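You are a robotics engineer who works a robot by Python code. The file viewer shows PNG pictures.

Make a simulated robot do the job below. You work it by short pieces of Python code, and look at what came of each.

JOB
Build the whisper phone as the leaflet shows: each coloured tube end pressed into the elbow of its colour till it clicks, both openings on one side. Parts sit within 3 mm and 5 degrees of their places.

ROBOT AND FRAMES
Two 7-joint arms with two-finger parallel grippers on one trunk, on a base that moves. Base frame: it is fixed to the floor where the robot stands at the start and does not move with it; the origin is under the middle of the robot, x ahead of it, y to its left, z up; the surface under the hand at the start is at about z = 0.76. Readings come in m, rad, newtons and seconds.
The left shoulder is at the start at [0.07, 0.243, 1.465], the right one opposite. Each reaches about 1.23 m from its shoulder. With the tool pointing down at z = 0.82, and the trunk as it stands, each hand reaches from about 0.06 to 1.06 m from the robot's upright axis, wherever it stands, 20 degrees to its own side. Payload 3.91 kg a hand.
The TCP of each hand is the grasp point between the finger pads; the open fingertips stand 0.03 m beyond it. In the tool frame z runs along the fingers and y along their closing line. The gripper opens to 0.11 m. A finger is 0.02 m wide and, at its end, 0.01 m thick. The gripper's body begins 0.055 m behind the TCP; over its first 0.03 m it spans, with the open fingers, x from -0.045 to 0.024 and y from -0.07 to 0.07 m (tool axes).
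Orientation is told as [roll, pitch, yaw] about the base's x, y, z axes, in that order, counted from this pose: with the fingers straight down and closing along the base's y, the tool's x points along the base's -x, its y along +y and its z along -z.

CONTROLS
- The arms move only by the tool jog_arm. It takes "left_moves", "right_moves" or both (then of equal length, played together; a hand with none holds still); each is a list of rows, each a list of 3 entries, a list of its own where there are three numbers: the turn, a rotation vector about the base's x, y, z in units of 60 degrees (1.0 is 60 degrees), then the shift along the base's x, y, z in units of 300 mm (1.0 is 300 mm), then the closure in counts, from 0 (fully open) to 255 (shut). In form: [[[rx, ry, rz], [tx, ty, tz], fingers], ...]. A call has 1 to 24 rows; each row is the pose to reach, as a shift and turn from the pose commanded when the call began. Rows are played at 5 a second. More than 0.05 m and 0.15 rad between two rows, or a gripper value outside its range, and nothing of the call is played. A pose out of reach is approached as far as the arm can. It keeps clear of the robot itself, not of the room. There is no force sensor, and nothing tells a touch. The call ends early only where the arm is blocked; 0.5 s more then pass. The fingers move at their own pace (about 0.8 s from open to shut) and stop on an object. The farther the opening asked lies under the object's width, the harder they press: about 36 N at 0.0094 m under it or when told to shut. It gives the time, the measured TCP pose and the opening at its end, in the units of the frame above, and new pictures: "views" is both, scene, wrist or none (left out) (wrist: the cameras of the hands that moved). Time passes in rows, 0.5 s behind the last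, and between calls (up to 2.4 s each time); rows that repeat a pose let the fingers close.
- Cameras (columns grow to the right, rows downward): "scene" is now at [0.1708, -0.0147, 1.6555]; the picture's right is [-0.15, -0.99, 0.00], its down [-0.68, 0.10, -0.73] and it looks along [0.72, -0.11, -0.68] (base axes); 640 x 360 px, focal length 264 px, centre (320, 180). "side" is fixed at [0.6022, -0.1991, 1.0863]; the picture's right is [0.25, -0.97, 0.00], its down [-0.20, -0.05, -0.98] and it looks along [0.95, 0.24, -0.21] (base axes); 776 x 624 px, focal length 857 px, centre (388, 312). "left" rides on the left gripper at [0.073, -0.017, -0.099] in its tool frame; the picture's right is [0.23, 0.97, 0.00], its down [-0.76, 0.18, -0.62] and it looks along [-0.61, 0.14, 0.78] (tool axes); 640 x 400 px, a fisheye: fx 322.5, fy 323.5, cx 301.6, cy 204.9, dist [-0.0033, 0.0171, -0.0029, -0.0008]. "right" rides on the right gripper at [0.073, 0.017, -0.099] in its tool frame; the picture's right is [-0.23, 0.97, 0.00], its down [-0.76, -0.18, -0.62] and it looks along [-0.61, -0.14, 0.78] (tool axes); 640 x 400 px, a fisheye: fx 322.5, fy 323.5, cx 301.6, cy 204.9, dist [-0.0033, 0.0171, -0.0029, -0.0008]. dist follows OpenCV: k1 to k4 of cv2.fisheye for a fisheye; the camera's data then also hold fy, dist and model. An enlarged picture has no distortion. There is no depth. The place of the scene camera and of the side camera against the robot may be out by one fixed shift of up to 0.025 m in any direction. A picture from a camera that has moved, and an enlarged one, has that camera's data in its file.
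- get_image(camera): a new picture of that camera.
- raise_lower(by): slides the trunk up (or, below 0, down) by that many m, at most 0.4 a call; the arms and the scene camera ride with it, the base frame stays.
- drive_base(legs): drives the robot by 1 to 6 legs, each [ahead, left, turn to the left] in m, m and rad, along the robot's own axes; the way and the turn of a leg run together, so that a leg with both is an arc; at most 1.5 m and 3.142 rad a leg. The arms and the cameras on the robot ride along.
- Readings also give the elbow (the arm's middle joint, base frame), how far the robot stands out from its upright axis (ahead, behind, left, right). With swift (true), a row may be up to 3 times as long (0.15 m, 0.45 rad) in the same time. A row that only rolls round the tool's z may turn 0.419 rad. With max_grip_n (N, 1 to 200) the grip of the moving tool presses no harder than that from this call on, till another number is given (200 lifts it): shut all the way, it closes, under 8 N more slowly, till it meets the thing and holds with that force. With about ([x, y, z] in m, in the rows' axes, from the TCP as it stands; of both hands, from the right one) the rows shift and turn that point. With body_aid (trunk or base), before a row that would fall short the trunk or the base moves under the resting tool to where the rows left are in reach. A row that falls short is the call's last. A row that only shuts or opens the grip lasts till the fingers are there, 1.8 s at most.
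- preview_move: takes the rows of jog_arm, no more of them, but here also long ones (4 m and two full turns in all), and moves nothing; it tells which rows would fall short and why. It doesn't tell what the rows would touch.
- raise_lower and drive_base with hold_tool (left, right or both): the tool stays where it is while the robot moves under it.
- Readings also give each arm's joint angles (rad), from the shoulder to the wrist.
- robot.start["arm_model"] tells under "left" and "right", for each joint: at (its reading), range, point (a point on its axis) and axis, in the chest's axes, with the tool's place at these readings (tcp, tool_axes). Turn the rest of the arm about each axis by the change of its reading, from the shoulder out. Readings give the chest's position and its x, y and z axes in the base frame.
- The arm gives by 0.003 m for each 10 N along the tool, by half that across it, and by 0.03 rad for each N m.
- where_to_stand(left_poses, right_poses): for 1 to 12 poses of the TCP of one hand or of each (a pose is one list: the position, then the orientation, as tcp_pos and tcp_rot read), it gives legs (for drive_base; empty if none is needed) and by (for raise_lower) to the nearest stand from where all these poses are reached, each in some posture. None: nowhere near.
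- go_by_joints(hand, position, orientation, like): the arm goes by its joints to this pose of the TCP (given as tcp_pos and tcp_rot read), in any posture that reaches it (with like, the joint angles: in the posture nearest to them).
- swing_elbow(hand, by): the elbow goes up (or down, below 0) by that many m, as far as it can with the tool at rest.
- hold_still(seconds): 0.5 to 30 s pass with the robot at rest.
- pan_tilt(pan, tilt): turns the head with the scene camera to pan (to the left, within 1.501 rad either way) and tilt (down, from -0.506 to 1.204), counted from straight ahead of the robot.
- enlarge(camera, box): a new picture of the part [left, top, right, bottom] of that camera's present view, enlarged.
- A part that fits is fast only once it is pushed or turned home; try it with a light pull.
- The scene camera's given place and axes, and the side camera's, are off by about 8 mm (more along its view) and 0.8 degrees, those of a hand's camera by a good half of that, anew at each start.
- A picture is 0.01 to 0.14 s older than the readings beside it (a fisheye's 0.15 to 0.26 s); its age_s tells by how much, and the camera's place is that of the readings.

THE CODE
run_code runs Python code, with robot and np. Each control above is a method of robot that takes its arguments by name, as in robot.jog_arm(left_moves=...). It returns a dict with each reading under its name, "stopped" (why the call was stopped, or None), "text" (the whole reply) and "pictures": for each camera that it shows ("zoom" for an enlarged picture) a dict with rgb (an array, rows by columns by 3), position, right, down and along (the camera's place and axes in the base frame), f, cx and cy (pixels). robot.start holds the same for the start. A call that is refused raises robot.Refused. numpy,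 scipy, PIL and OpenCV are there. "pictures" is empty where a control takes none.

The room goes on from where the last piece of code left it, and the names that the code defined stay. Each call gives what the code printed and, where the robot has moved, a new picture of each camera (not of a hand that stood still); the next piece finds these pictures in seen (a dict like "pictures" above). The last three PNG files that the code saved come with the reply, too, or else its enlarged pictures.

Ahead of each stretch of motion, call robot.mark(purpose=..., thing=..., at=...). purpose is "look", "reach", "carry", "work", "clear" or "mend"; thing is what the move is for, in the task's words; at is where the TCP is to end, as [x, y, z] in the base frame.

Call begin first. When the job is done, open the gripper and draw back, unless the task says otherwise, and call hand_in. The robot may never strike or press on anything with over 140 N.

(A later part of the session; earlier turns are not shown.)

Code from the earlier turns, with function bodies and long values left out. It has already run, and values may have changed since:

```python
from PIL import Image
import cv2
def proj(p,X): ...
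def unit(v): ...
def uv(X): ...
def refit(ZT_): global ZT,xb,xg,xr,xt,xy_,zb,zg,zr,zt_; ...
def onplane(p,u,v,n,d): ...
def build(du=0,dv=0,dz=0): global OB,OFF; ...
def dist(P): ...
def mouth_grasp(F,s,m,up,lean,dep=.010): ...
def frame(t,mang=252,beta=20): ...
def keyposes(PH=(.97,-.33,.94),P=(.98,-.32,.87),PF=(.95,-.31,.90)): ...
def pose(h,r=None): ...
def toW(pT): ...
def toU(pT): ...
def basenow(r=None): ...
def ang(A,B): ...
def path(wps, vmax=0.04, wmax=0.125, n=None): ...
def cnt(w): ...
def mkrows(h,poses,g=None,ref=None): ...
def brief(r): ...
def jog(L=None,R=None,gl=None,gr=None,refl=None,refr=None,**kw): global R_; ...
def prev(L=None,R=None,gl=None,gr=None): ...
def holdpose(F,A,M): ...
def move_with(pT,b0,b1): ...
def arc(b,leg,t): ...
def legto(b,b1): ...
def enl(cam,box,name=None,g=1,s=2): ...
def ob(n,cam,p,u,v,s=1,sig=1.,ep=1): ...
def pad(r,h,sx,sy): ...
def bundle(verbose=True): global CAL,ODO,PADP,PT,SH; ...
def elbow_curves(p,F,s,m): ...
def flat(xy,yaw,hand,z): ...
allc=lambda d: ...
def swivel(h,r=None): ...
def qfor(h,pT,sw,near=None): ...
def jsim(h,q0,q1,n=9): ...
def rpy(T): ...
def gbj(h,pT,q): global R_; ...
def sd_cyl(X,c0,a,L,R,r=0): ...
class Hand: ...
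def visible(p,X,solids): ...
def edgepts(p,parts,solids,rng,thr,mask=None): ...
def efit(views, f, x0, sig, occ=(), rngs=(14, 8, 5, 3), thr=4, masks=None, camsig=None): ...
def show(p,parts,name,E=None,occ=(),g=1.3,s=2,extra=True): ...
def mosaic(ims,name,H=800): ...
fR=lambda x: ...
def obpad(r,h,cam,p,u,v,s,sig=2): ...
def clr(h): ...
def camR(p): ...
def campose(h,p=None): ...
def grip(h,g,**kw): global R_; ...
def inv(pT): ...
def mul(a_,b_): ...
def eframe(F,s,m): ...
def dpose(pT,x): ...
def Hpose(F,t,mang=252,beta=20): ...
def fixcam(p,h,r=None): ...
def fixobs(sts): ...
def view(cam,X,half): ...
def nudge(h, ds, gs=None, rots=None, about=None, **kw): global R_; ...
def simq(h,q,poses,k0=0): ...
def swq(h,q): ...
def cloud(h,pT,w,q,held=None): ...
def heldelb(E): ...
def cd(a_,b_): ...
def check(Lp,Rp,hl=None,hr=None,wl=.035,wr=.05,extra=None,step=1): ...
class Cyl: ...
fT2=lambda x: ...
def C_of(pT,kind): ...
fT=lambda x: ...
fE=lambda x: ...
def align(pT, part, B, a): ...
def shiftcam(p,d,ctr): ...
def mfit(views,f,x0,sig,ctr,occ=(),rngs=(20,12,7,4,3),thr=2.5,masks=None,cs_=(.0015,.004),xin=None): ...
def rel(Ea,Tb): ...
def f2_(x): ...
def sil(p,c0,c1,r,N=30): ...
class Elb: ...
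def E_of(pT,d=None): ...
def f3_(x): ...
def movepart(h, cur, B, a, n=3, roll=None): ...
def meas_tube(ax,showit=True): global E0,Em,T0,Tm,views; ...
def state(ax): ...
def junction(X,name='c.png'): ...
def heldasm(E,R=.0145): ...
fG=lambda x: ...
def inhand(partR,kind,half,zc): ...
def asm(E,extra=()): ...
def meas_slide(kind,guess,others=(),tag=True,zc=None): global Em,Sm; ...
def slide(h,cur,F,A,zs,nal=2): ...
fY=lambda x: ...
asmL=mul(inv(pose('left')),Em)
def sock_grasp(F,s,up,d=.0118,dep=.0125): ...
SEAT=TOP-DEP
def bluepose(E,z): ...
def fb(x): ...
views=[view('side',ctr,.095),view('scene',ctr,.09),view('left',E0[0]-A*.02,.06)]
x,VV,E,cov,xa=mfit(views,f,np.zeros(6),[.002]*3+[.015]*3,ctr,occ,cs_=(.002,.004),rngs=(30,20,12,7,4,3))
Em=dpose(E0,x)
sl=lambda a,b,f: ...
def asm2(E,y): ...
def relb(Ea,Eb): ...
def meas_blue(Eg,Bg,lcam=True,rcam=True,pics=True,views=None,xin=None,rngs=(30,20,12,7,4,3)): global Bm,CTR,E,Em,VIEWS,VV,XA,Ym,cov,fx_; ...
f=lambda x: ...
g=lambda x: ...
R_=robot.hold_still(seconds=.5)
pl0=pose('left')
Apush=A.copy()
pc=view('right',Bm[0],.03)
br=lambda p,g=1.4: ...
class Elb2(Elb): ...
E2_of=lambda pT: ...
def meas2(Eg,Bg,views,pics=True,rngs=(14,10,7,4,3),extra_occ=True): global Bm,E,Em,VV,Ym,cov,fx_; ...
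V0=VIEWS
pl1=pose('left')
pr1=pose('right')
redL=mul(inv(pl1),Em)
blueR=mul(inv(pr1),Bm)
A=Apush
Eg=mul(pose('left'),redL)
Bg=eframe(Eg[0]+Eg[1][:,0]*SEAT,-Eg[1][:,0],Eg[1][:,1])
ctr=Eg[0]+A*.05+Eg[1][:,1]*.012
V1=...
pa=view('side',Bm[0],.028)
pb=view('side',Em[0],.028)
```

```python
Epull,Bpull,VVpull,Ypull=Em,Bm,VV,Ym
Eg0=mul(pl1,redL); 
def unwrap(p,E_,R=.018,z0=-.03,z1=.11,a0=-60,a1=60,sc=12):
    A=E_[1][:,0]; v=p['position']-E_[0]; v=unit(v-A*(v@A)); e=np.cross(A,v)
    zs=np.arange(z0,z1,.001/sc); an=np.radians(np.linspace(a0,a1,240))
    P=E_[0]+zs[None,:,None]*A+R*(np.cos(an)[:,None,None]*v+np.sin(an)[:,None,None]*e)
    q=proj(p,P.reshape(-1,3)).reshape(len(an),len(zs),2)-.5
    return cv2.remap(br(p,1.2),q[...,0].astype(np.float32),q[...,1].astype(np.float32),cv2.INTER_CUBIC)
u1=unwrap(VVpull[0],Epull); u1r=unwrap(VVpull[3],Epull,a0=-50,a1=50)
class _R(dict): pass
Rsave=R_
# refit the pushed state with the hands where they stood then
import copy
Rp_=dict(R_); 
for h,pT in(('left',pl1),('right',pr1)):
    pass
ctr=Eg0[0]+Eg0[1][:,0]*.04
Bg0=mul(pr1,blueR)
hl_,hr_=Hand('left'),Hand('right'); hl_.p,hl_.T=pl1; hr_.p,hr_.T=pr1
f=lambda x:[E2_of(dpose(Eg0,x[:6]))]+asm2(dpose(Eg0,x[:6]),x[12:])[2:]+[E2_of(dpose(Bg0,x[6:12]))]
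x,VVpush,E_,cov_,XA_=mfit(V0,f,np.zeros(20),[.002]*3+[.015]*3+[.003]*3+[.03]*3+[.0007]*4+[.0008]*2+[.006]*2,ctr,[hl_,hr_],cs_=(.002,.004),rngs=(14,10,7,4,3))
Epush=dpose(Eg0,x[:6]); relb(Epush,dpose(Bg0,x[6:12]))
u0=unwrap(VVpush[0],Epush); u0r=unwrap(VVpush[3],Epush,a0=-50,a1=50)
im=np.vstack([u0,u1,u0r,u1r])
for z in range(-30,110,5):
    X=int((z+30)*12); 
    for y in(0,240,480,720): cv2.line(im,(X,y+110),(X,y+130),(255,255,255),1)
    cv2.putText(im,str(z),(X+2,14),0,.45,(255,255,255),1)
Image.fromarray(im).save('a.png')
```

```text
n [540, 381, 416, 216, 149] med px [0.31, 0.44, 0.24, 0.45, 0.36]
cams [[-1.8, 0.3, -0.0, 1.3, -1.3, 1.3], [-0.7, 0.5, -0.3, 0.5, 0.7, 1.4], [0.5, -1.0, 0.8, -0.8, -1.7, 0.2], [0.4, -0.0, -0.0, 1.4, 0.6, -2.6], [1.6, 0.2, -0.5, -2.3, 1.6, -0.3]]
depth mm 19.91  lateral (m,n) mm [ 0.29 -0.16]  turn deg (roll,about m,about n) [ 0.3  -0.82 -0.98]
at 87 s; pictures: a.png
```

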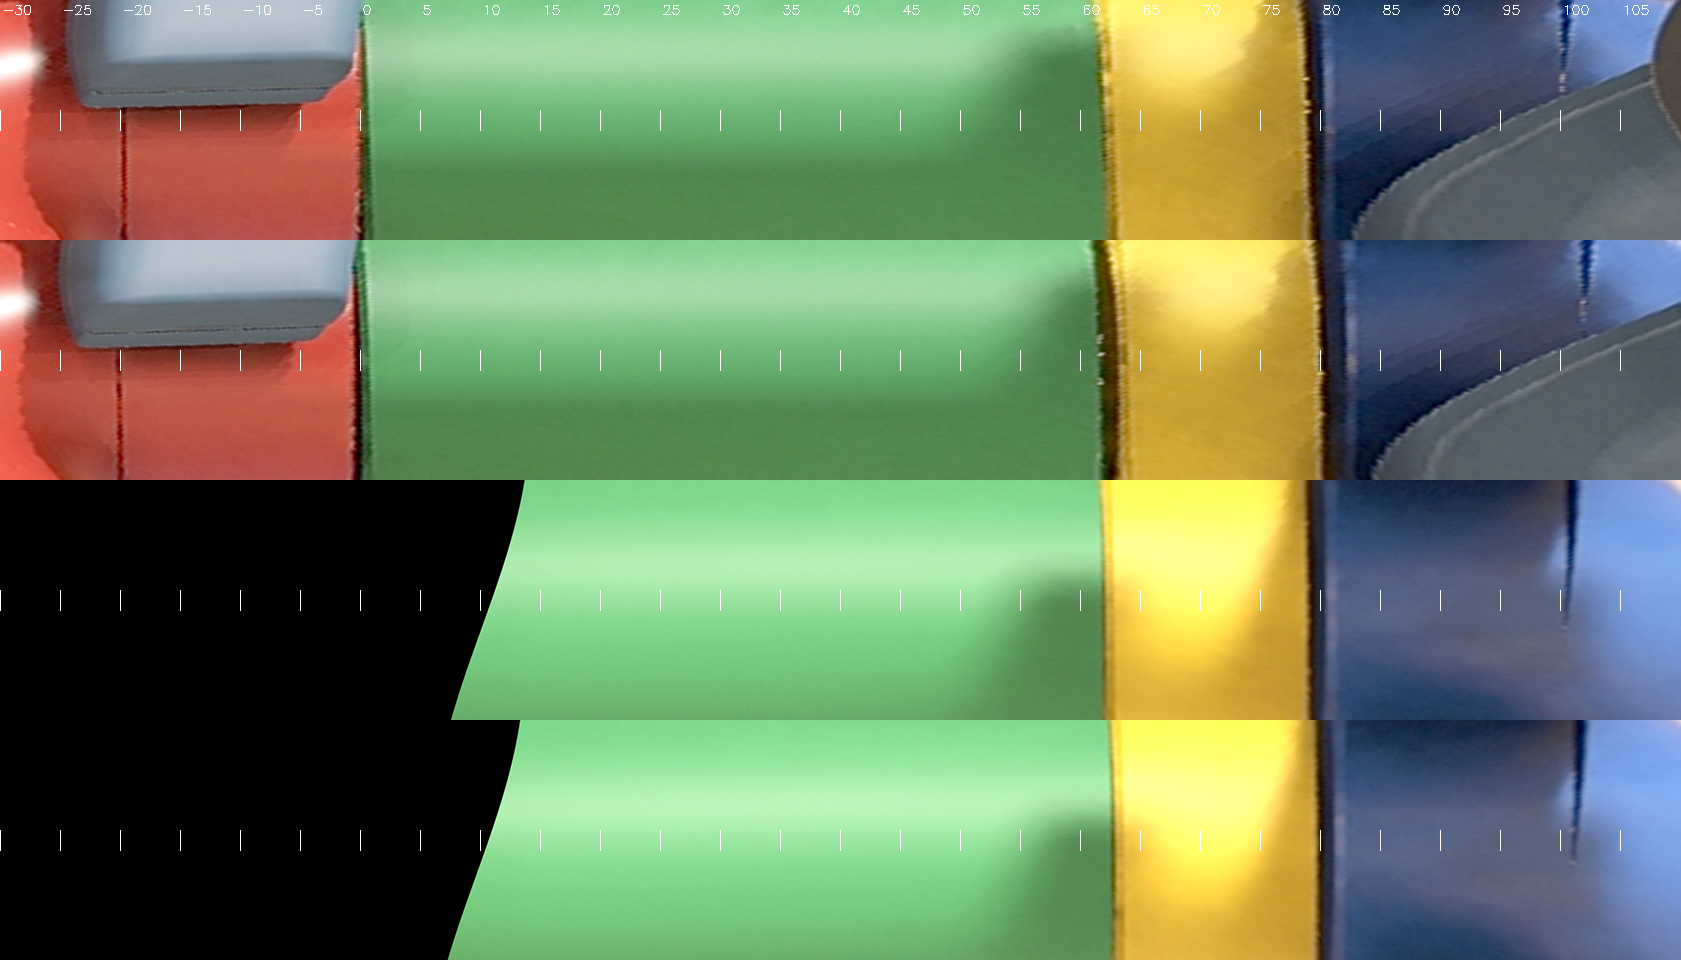

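```python
robot.mark(purpose='work',thing='light pull on the blue elbow',at=[float(x) for x in pose('right')[0]])
R_=robot.hold_still(seconds=.8); brief(R_)
def state(name='a.png',keep=[]):
    global Em,Bm
    Eg=mul(pose('left'),redL); A=Eg[1][:,0]; Bg=mul(pose('right'),blueR); Bg=eframe(Eg[0]+A*((Bg[0]-Eg[0])@A),-A,Eg[1][:,1]); ctr=Eg[0]+A*.05+Eg[1][:,1]*.012
    V=[view('side',ctr,.115),view('side',Bg[0]+A*.005+Eg[1][:,1]*.015,.055),view('scene',ctr,.115),view('right',Bg[0]-A*.012,.06),view('left',Eg[0]-A*.02,.06)]
    meas2(Eg,Bg,V,pics=False,rngs=(24,14,10,7,4,3))
    u=unwrap(VV[0],Em); ur=unwrap(VV[3],Em,a0=-50,a1=50); im=np.vstack(keep+[u,ur])
    for z in range(-30,110,5):
        X=int((z+30)*12)
        for y in range(0,len(im),240): cv2.line(im,(X,y+110),(X,y+130),(255,255,255),1)
        cv2.putText(im,str(z),(X+2,14),0,.45,(255,255,255),1)
    Image.fromarray(im).save(name); return u,ur,Em,Bm
S2=state(keep=[u0,u1]); print('red face uvz: push',uv(Epush[0]),'pull',uv(Epull[0]),'now',uv(Em[0]))
print('hands along A from pushed: left',(pose('left')[0]-pl1[0])@A*1e3,'right',(pose('right')[0]-pr1[0])@A*1e3)
```

```text
t 87.9 stopped None
left uvz [ 0.919  -0.2545  0.8972] rot [-1.287, -0.374, -0.552] w 0.0345 q [0.248, 0.22, -1.244, 1.772, 0.782, -0.368, 0.688] elb [1.2713 0.3318 0.9509]
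right uvz [ 0.9693 -0.3465  0.9407] rot [0.49, -0.331, -0.567] w 0.035 q [1.066, 1.361, -1.854, 2.147, 1.063, -0.431, 0.812] elb [ 0.4543 -0.3863  1.3881]
n [544, 350, 414, 219, 150] med px [0.37, 0.52, 0.48, 0.52, 0.43]
cams [[0.0, 0.8, -0.1, -0.4, 0.3, 1.0], [-0.2, 0.8, -0.1, 0.1, 0.7, 1.9], [0.5, -2.4, -0.8, -0.9, -2.2, 0.6], [0.3, 0.6, 0.2, 0.6, 0.3, -1.0], [0.8, 1.4, 0.9, -0.3, 0.3, -2.3]]
sleeves [ 0.3   0.24 -0.07  0.39  1.18  0.91 -0.7   2.05]
depth mm 17.62  lateral (m,n) mm [-0.14  0.2 ]  turn deg (roll,about m,about n) [ 0.3   0.42 -1.3 ]
red face uvz: push [ 0.9152 -0.2758  0.8946] pull [ 0.9175 -0.2784  0.8968] now [ 0.917  -0.2784  0.8967]
hands along A from pushed: left 3.6578781868748904 right 6.794958711349193
at 88 s; pictures: scene, side, a.png
```

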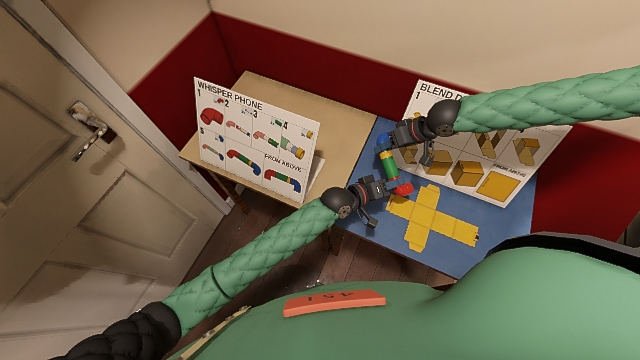

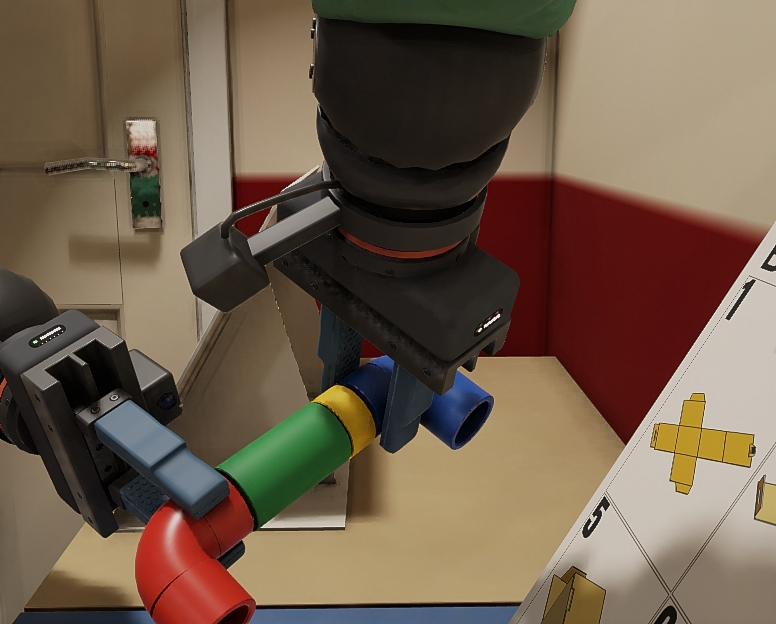

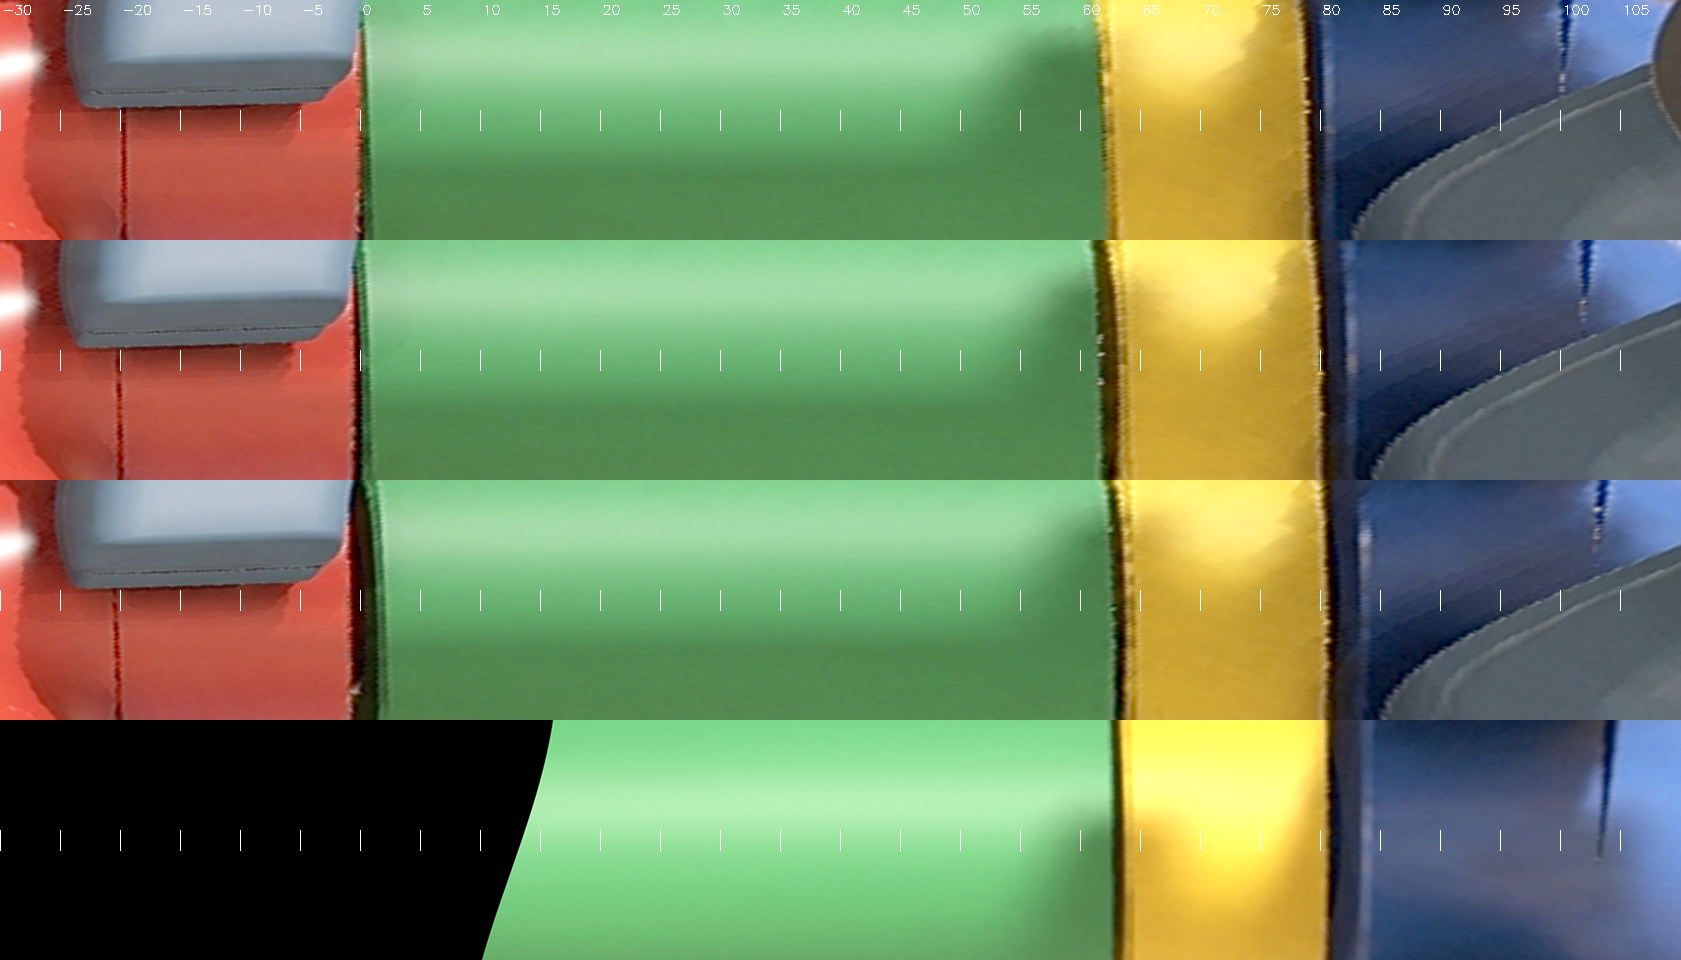

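```python
A=Em[1][:,0]; Apush=A.copy(); pl2,pr2=pose('left'),pose('right'); Eloose=Em
def push2(ds,over,**kw):
    # right hand along -A by ds; both wrists pre-turned against the load of the overtravel
    global R_
    rl=[];rr=[]
    for d,o in zip(ds,over):
        F=o/.0003
        wr=-.03*np.cross(pose('right')[1][:,2]*.017,Apush*F); wl=-.03*np.cross(pose('left')[1][:,2]*.018,-Apush*F)
        rr.append([(wr/(np.pi/3)).tolist(),(-Apush*d/.3).tolist(),255]); rl.append([(wl/(np.pi/3)).tolist(),[0,0,0],255])
    R_=robot.jog_arm(left_moves=rl,right_moves=rr,**kw); brief(R_)
ds=np.array([3,6,9,12,14.5,16.6,16.6,16.6])*1e-3; over=np.maximum(0,ds-.0046)
robot.mark(purpose='work',thing='both tube ends pressed home till they click',at=[float(x) for x in pr2[0]-A*.012])
push2(ds,over)
print('hands along A from pulled: left',(pose('left')[0]-pl2[0])@A*1e3,'right',(pose('right')[0]-pr2[0])@A*1e3)
S3=state(keep=[u0,S2[0]]); Vpress=VV
print('red in left',mul(inv(pose('left')),Em)); print('blue in right',mul(inv(pose('right')),Bm))
Image.fromarray(show(VV[0],fx_,None,E[0],[Hand('left'),Hand('right')],s=2)).save('b.png')
```

```text
t 89.6 stopped None
left uvz [ 0.9138 -0.2496  0.8955] rot [-1.289, -0.365, -0.546] w 0.0345 q [0.23, 0.216, -1.236, 1.775, 0.766, -0.374, 0.693] elb [1.2679 0.3375 0.9492]
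right uvz [ 0.9611 -0.3389  0.9382] rot [0.493, -0.334, -0.566] w 0.035 q [1.089, 1.37, -1.897, 2.157, 1.037, -0.408, 0.827] elb [ 0.4509 -0.385   1.3887]
hands along A from pulled: left -7.360288434935496 right -11.329418396306105
n [524, 370, 437, 224, 154] med px [0.33, 0.31, 0.24, 0.26, 0.28]
cams [[-1.6, 0.6, 0.2, 1.0, -1.2, 0.3], [-1.0, 0.7, 0.1, 0.8, 0.8, 0.7], [0.7, -0.7, 1.1, -0.9, -0.8, 1.3], [1.5, 0.9, -0.3, 0.9, 0.4, -1.8], [1.0, -0.3, -0.8, -2.0, 1.0, -0.5]]
sleeves [ 0.45  0.24  0.49  0.11 -0.25 -0.65  2.32  1.57]
depth mm 20.11  lateral (m,n) mm [ 0.48 -0.59]  turn deg (roll,about m,about n) [ 0.64  0.04 -0.61]
red in left (array([-0.0143,  0.0016,  0.019 ]), array([[-0.999 ,  0.0328,  0.0297],
       [ 0.0361,  0.2175,  0.9754],
       [ 0.0255,  0.9755, -0.2185]]))
blue in right (array([0.0103, 0.0007, 0.018 ]), array([[ 0.9999, -0.0092, -0.011 ],
       [-0.0095, -0.9996, -0.0265],
       [-0.0107,  0.0266, -0.9996]]))
at 90 s; pictures: scene, right, left, side, a.png, b.png
```

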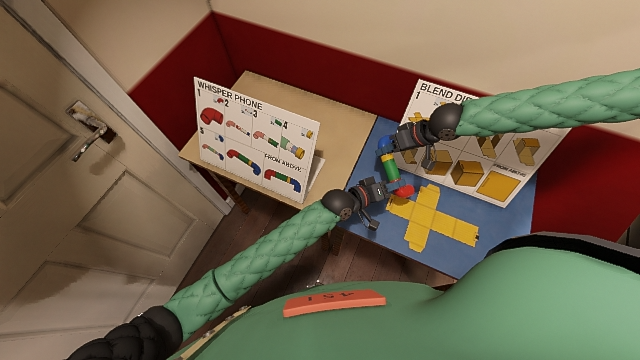

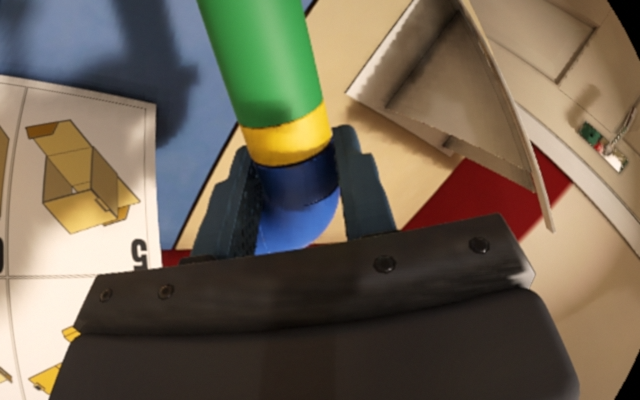

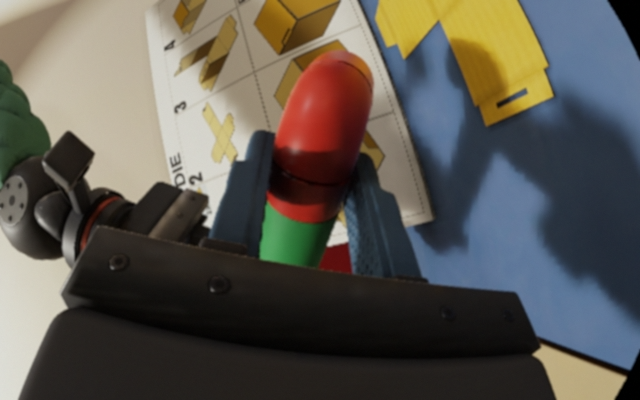

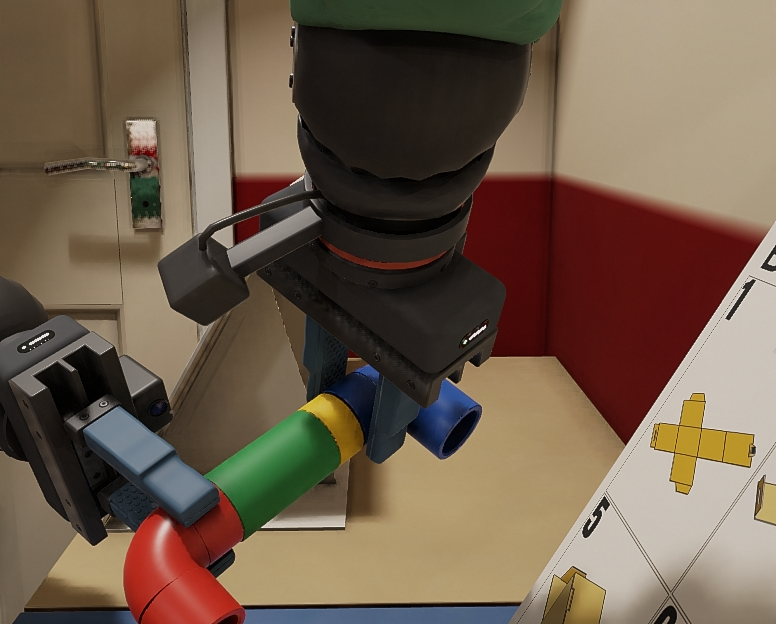

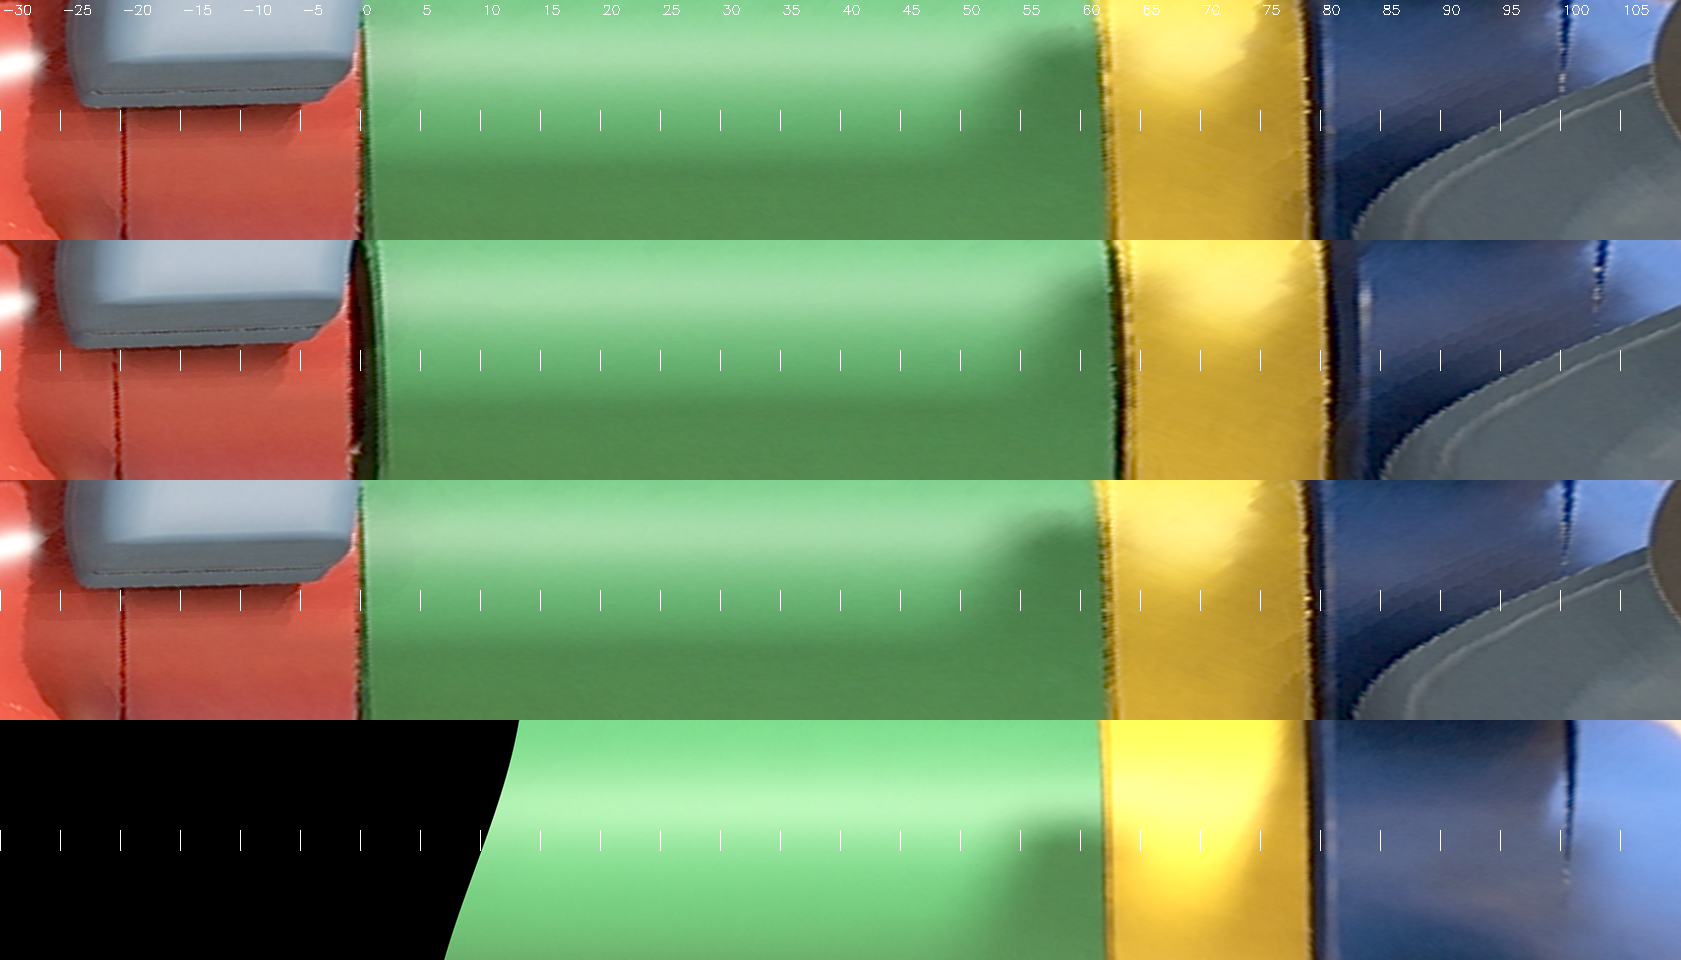

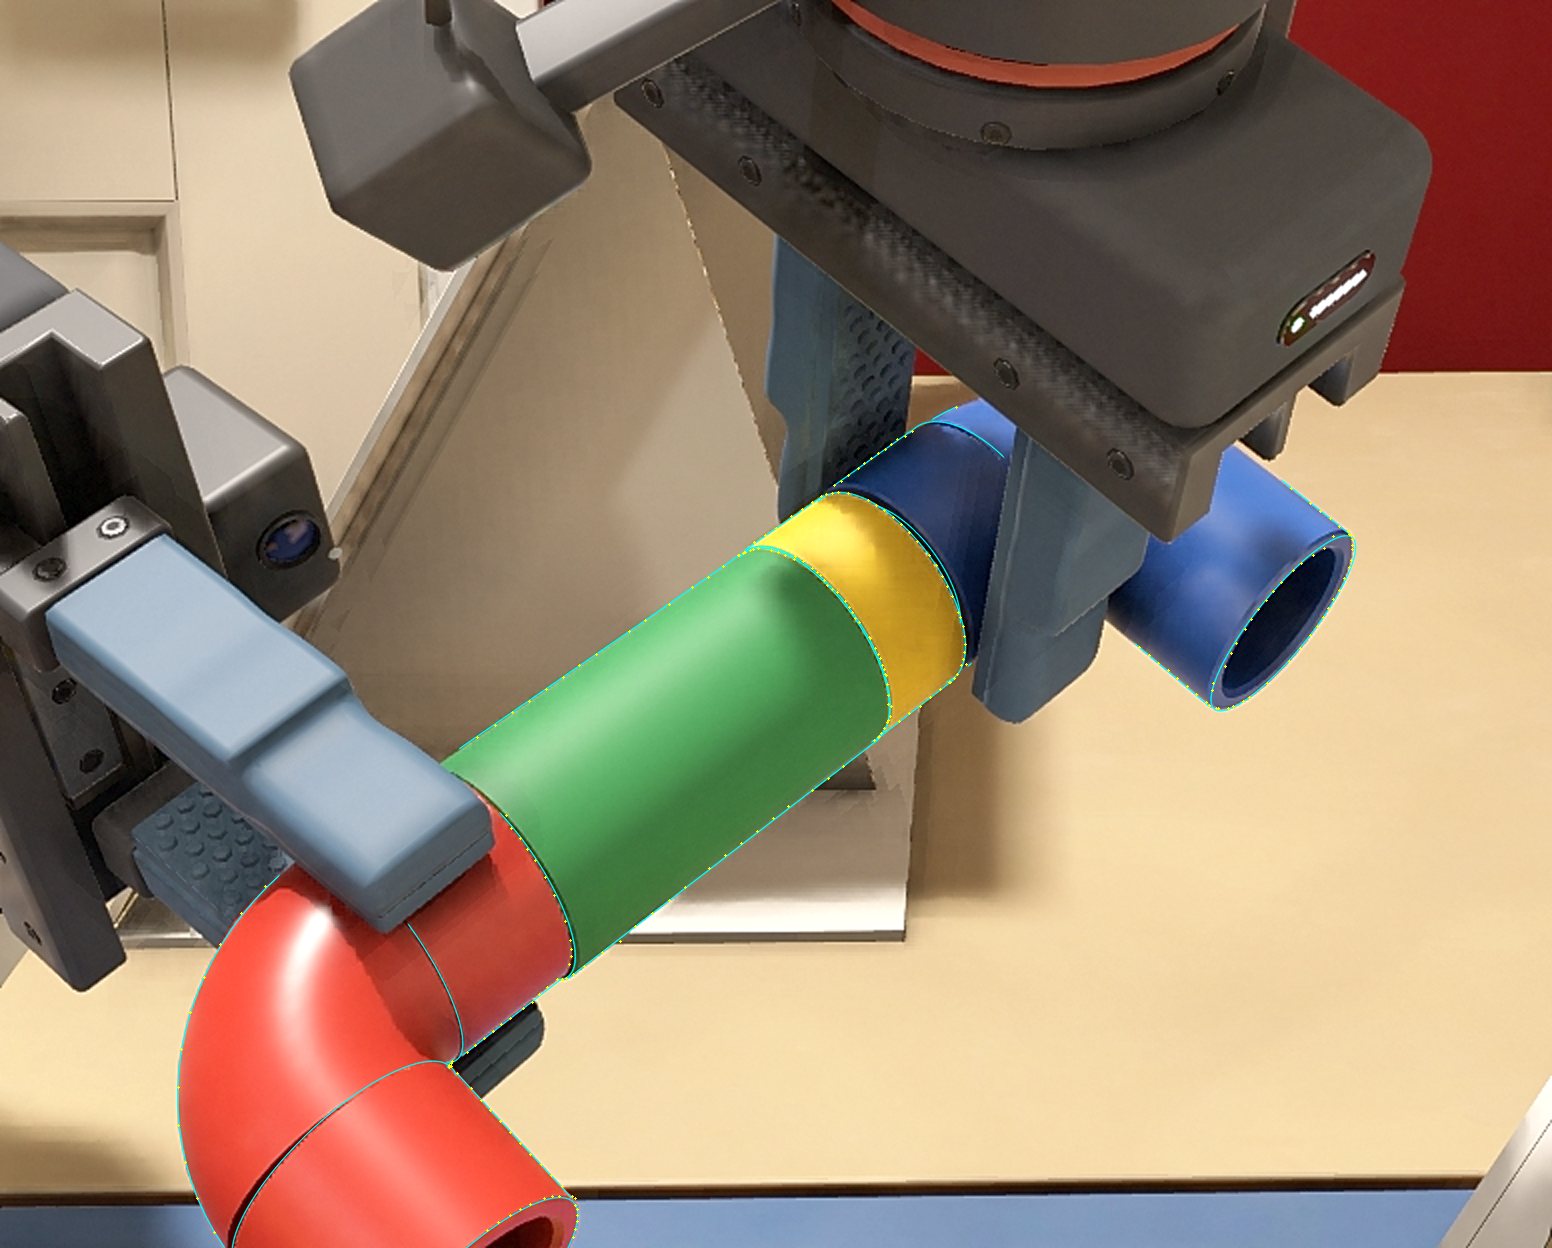

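```python
pl3,pr3=pose('left'),pose('right'); redL=mul(inv(pl3),Em); blueR=mul(inv(pr3),Bm)
ds=-np.array([4,8,11.5,13.3,14.3,14.3,14.3])*1e-3; over=np.maximum(ds,-.012)
robot.mark(purpose='work',thing='light pull on the blue elbow',at=[float(x) for x in pr3[0]+Apush*.007])
push2(ds,over)
print('hands along A from pressed: left',(pose('left')[0]-pl3[0])@A*1e3,'right',(pose('right')[0]-pr3[0])@A*1e3)
S4=state(keep=[S2[0],S3[0]]); Vp2=VV
Image.fromarray(show(VV[0],fx_,None,E[0],[Hand('left'),Hand('right')],s=2)).save('b.png')
```

```text
t 91.1 stopped None
left uvz [ 0.9183 -0.2549  0.8976] rot [-1.287, -0.375, -0.556] w 0.0345 q [0.255, 0.222, -1.25, 1.77, 0.787, -0.368, 0.684] elb [1.2754 0.3285 0.949 ]
right uvz [ 0.9677 -0.3454  0.9403] rot [0.493, -0.333, -0.565] w 0.035 q [1.096, 1.361, -1.89, 2.149, 1.063, -0.419, 0.812] elb [ 0.4529 -0.3852  1.3926]
hands along A from pressed: left 7.265601081788993 right 9.459506118660363
n [531, 384, 407, 234, 150] med px [0.34, 0.39, 0.28, 0.36, 0.28]
cams [[-1.0, 0.3, 0.2, -0.3, -0.1, 1.3], [-1.1, 0.3, 0.3, 0.4, 0.3, 1.8], [0.5, -2.2, 0.2, -1.8, -2.7, 1.5], [0.8, 0.4, 0.0, 2.0, 1.1, -3.3], [1.0, 1.1, -0.0, -0.7, 0.9, -1.9]]
sleeves [ 0.48  0.07  0.15  0.2   1.4   0.89 -3.72  7.14]
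depth mm 18.47  lateral (m,n) mm [ 0.1  -0.27]  turn deg (roll,about m,about n) [ 0.57  0.54 -0.93]
at 91 s; pictures: scene, right, left, side, a.png, b.png
```

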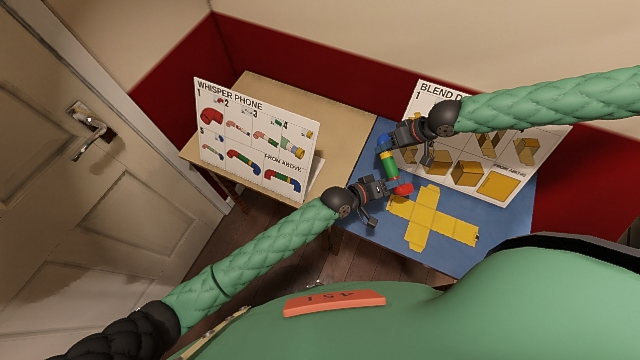

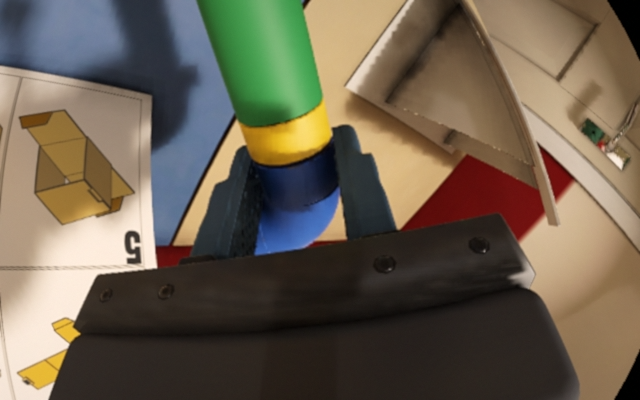

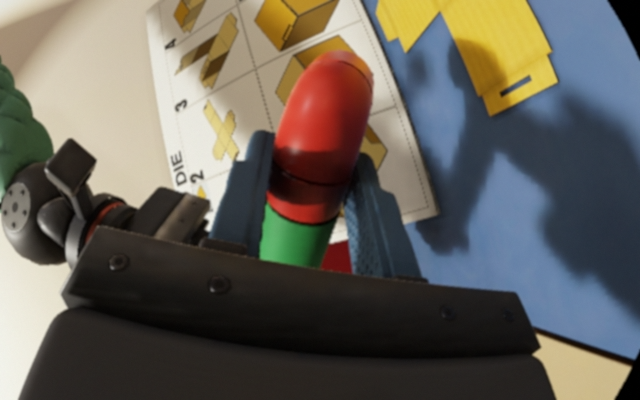

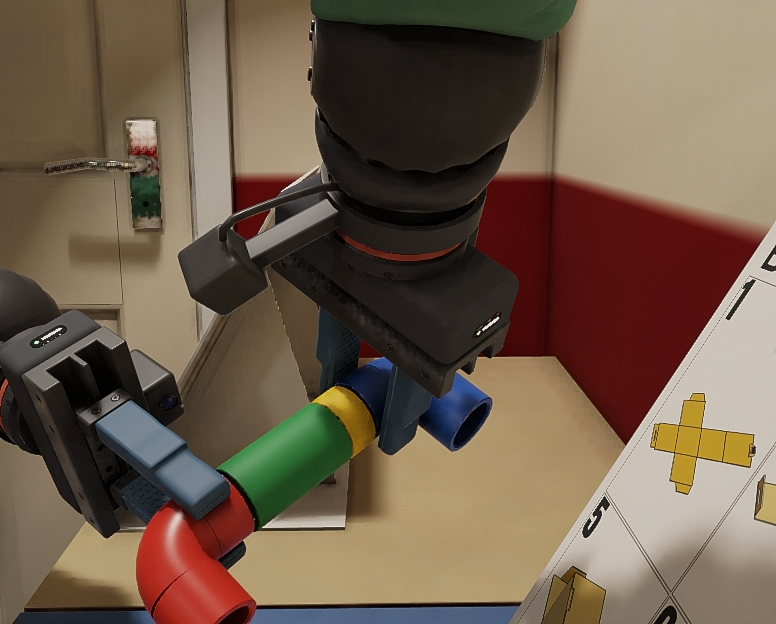

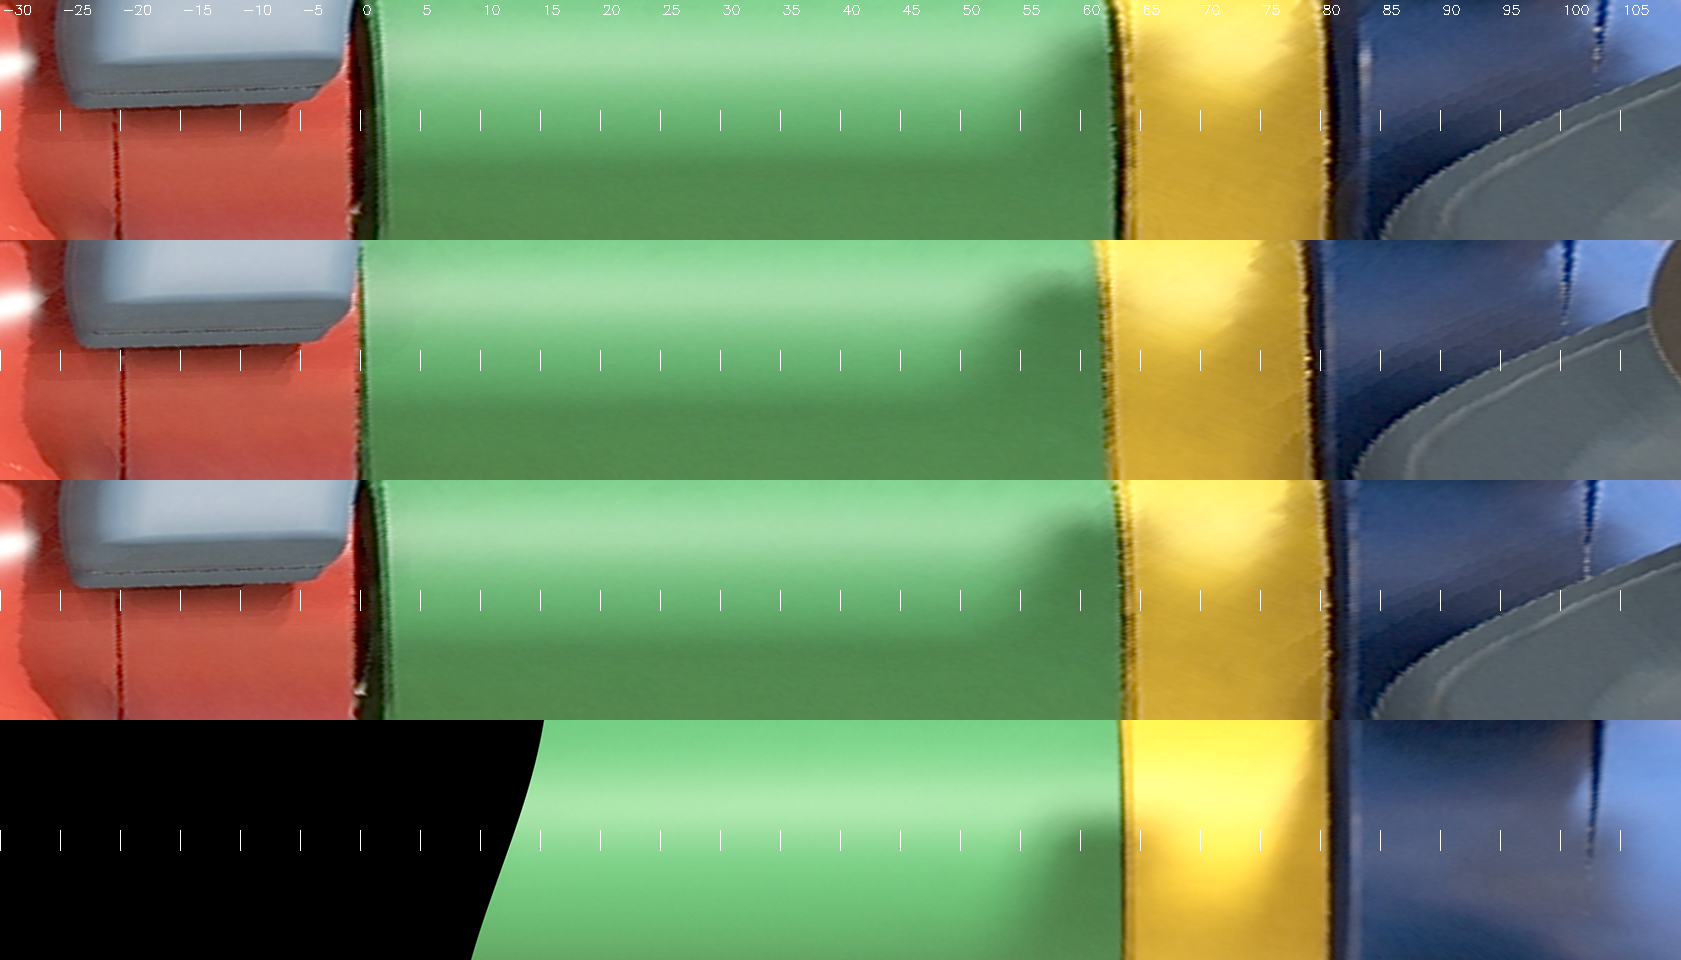

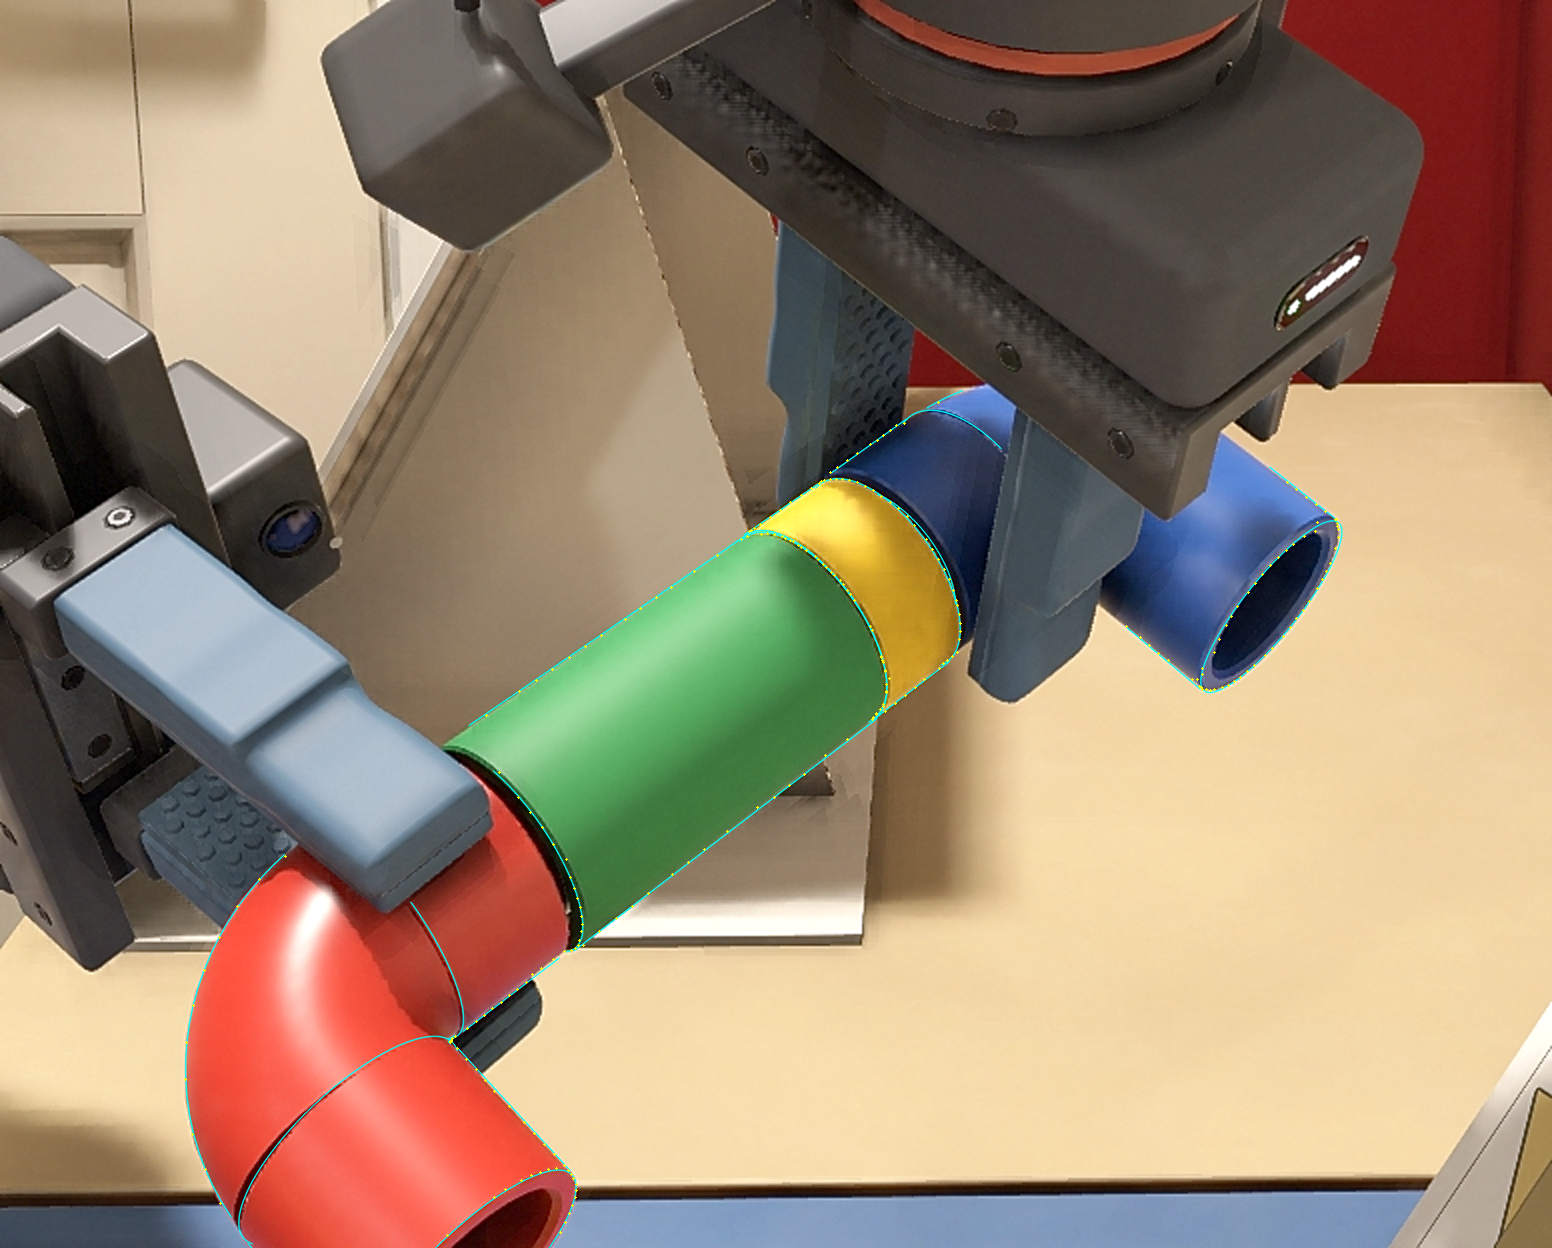

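```python
Vfree=views
# red elbow and tube fitted apart, in the pictures from before the blue press
hl_,hr_=Hand('left'),Hand('right'); hr_.p=hr_.p+np.array([0,0,1.])
E00=mul(pl0,asmL)
def f(x):
    Ee=dpose(E00,x[:6]); Tt=dpose(Ee,x[6:12]); return [E_of(Ee)]+asm2(Tt,np.r_[.0002,.0004,.0002,.0004,x[12],x[13],0,0])[1:]
x,VVf,Ef_,cov_,XA_=mfit(Vfree,f,np.r_[.0023,-.0005,-.0006,.012,.012,-.003,0,0,0,.01,.01,0,0,0],[.002]*3+[.02]*3+[.001]*3+[.03]*3+[.0005]*2,E00[0]+E00[1][:,0]*.03,[hl_],cs_=(.002,.004),rngs=(20,12,7,4,3))
Ee=dpose(E00,x[:6]); Tt=dpose(Ee,x[6:12]); print('elbow turn in hand (s,m,n) deg',np.degrees(E00[1].T@x[3:6]),'tube vs elbow: shift',Ee[1].T@x[6:9]*1e3,'turn',np.degrees(Ee[1].T@x[9:12]),x[12:]*1e3)
show(VVf[0],f(x),'a.png',Ef_[0],[hl_],s=2)
# left hand's place in the side camera in each state
def canon(p,ref):
    p=p['raw']; ref=ref['raw']; Hh,Ww=ref['rgb'].shape[:2]; xx,yy=np.meshgrid(np.arange(Ww)+.5,np.arange(Hh)+.5)
    d=ref['along']+((xx-ref['cx'])/ref['f'])[...,None]*ref['right']+((yy-ref['cy'])/ref['f'])[...,None]*ref['down']
    z=d@p['along']; return cv2.remap(p['rgb'],(p['f']*(d@p['right'])/z+p['cx']-.5).astype(np.float32),(p['f']*(d@p['down'])/z+p['cy']-.5).astype(np.float32),cv2.INTER_CUBIC)
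ref=Vp2[0]; ims={k:canon(v,ref) for k,v in dict(free=Vfree[0],push16=V0[0],pull_mid=V1[0],push40=Vpress[0],now=Vp2[0]).items()}
def reg(a,b,box):
    g=lambda i:cv2.cvtColor(i,cv2.COLOR_RGB2GRAY).astype(np.float32); x0,y0,x1,y1=box; t=g(a)[y0:y1,x0:x1]; m=cv2.matchTemplate(g(b),t,cv2.TM_CCOEFF_NORMED); j,i=np.unravel_index(m.argmax(),m.shape)
    q=lambda l,c,r:.5*(l-r)/(l-2*c+r); return round(i+q(m[j,i-1],m[j,i],m[j,i+1])-x0,2),round(j+q(m[j-1,i],m[j,i],m[j+1,i])-y0,2),round(float(m.max()),2)
for k,im in ims.items(): print(k,'finger',reg(ims['now'],im,(130,350,250,460)),'knuckle',reg(ims['now'],im,(40,240,110,310)),'red',reg(ims['now'],im,(120,480,280,590)),'table',reg(ims['now'],im,(600,570,700,610)))
print('px per mm',ref['raw']['f']/np.linalg.norm(Em[0]-ref['position'])/1e3, proj(ref,np.array([Em[0],Em[0]+A*.001])))
```

```text
n [442, 657, 179] med px [0.34, 0.32, 0.22]
cams [[-1.9, 0.2, -0.5, 2.1, 0.3, -1.3], [-0.2, -1.9, -0.5, -1.1, -0.8, 1.8], [1.8, 1.0, -0.2, -0.8, 0.6, -0.3]]
elbow turn in hand (s,m,n) deg [-0.1489 -0.3393  0.4258] tube vs elbow: shift [-0.6725  0.4945 -0.1592] turn [ 0.1276 -1.4772  1.1872] [0.5579 0.3107]
free finger (np.float64(-2.75), np.float64(-0.92), 0.97) knuckle (np.float64(-2.86), np.float64(-1.04), 0.99) red (np.float64(-0.17), np.float64(-3.12), 0.93) table (np.float64(-89.06), np.float64(1.09), 1.0)
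push16 finger (np.float64(-8.06), np.float64(4.74), 0.95) knuckle (np.float64(-7.07), np.float64(3.17), 0.99) red (np.float64(-8.32), np.float64(4.93), 0.99) table (np.float64(0.57), np.float64(0.05), 1.0)
pull_mid finger (np.float64(-0.97), np.float64(-1.52), 0.96) knuckle (np.float64(-1.59), np.float64(-1.15), 0.98) red (np.float64(-0.51), np.float64(-1.81), 0.99) table (np.float64(-0.1), np.float64(-0.0), 1.0)
push40 finger (np.float64(-18.47), np.float64(11.73), 0.95) knuckle (np.float64(-19.18), np.float64(9.59), 0.98) red (np.float64(-18.16), np.float64(12.86), 0.99) table (np.float64(0.5), np.float64(0.05), 1.0)
now finger (np.float64(-0.0), np.float64(0.0), 1.0) knuckle (np.float64(0.0), np.float64(-0.01), 1.0) red (np.float64(0.0), np.float64(-0.0), 1.0) table (np.float64(0.0), np.float64(-0.0), 1.0)
px per mm 3.248110581948611 [[246.4493 426.9445]
 [249.1383 425.0133]]
at 91 s; pictures: a.png
```

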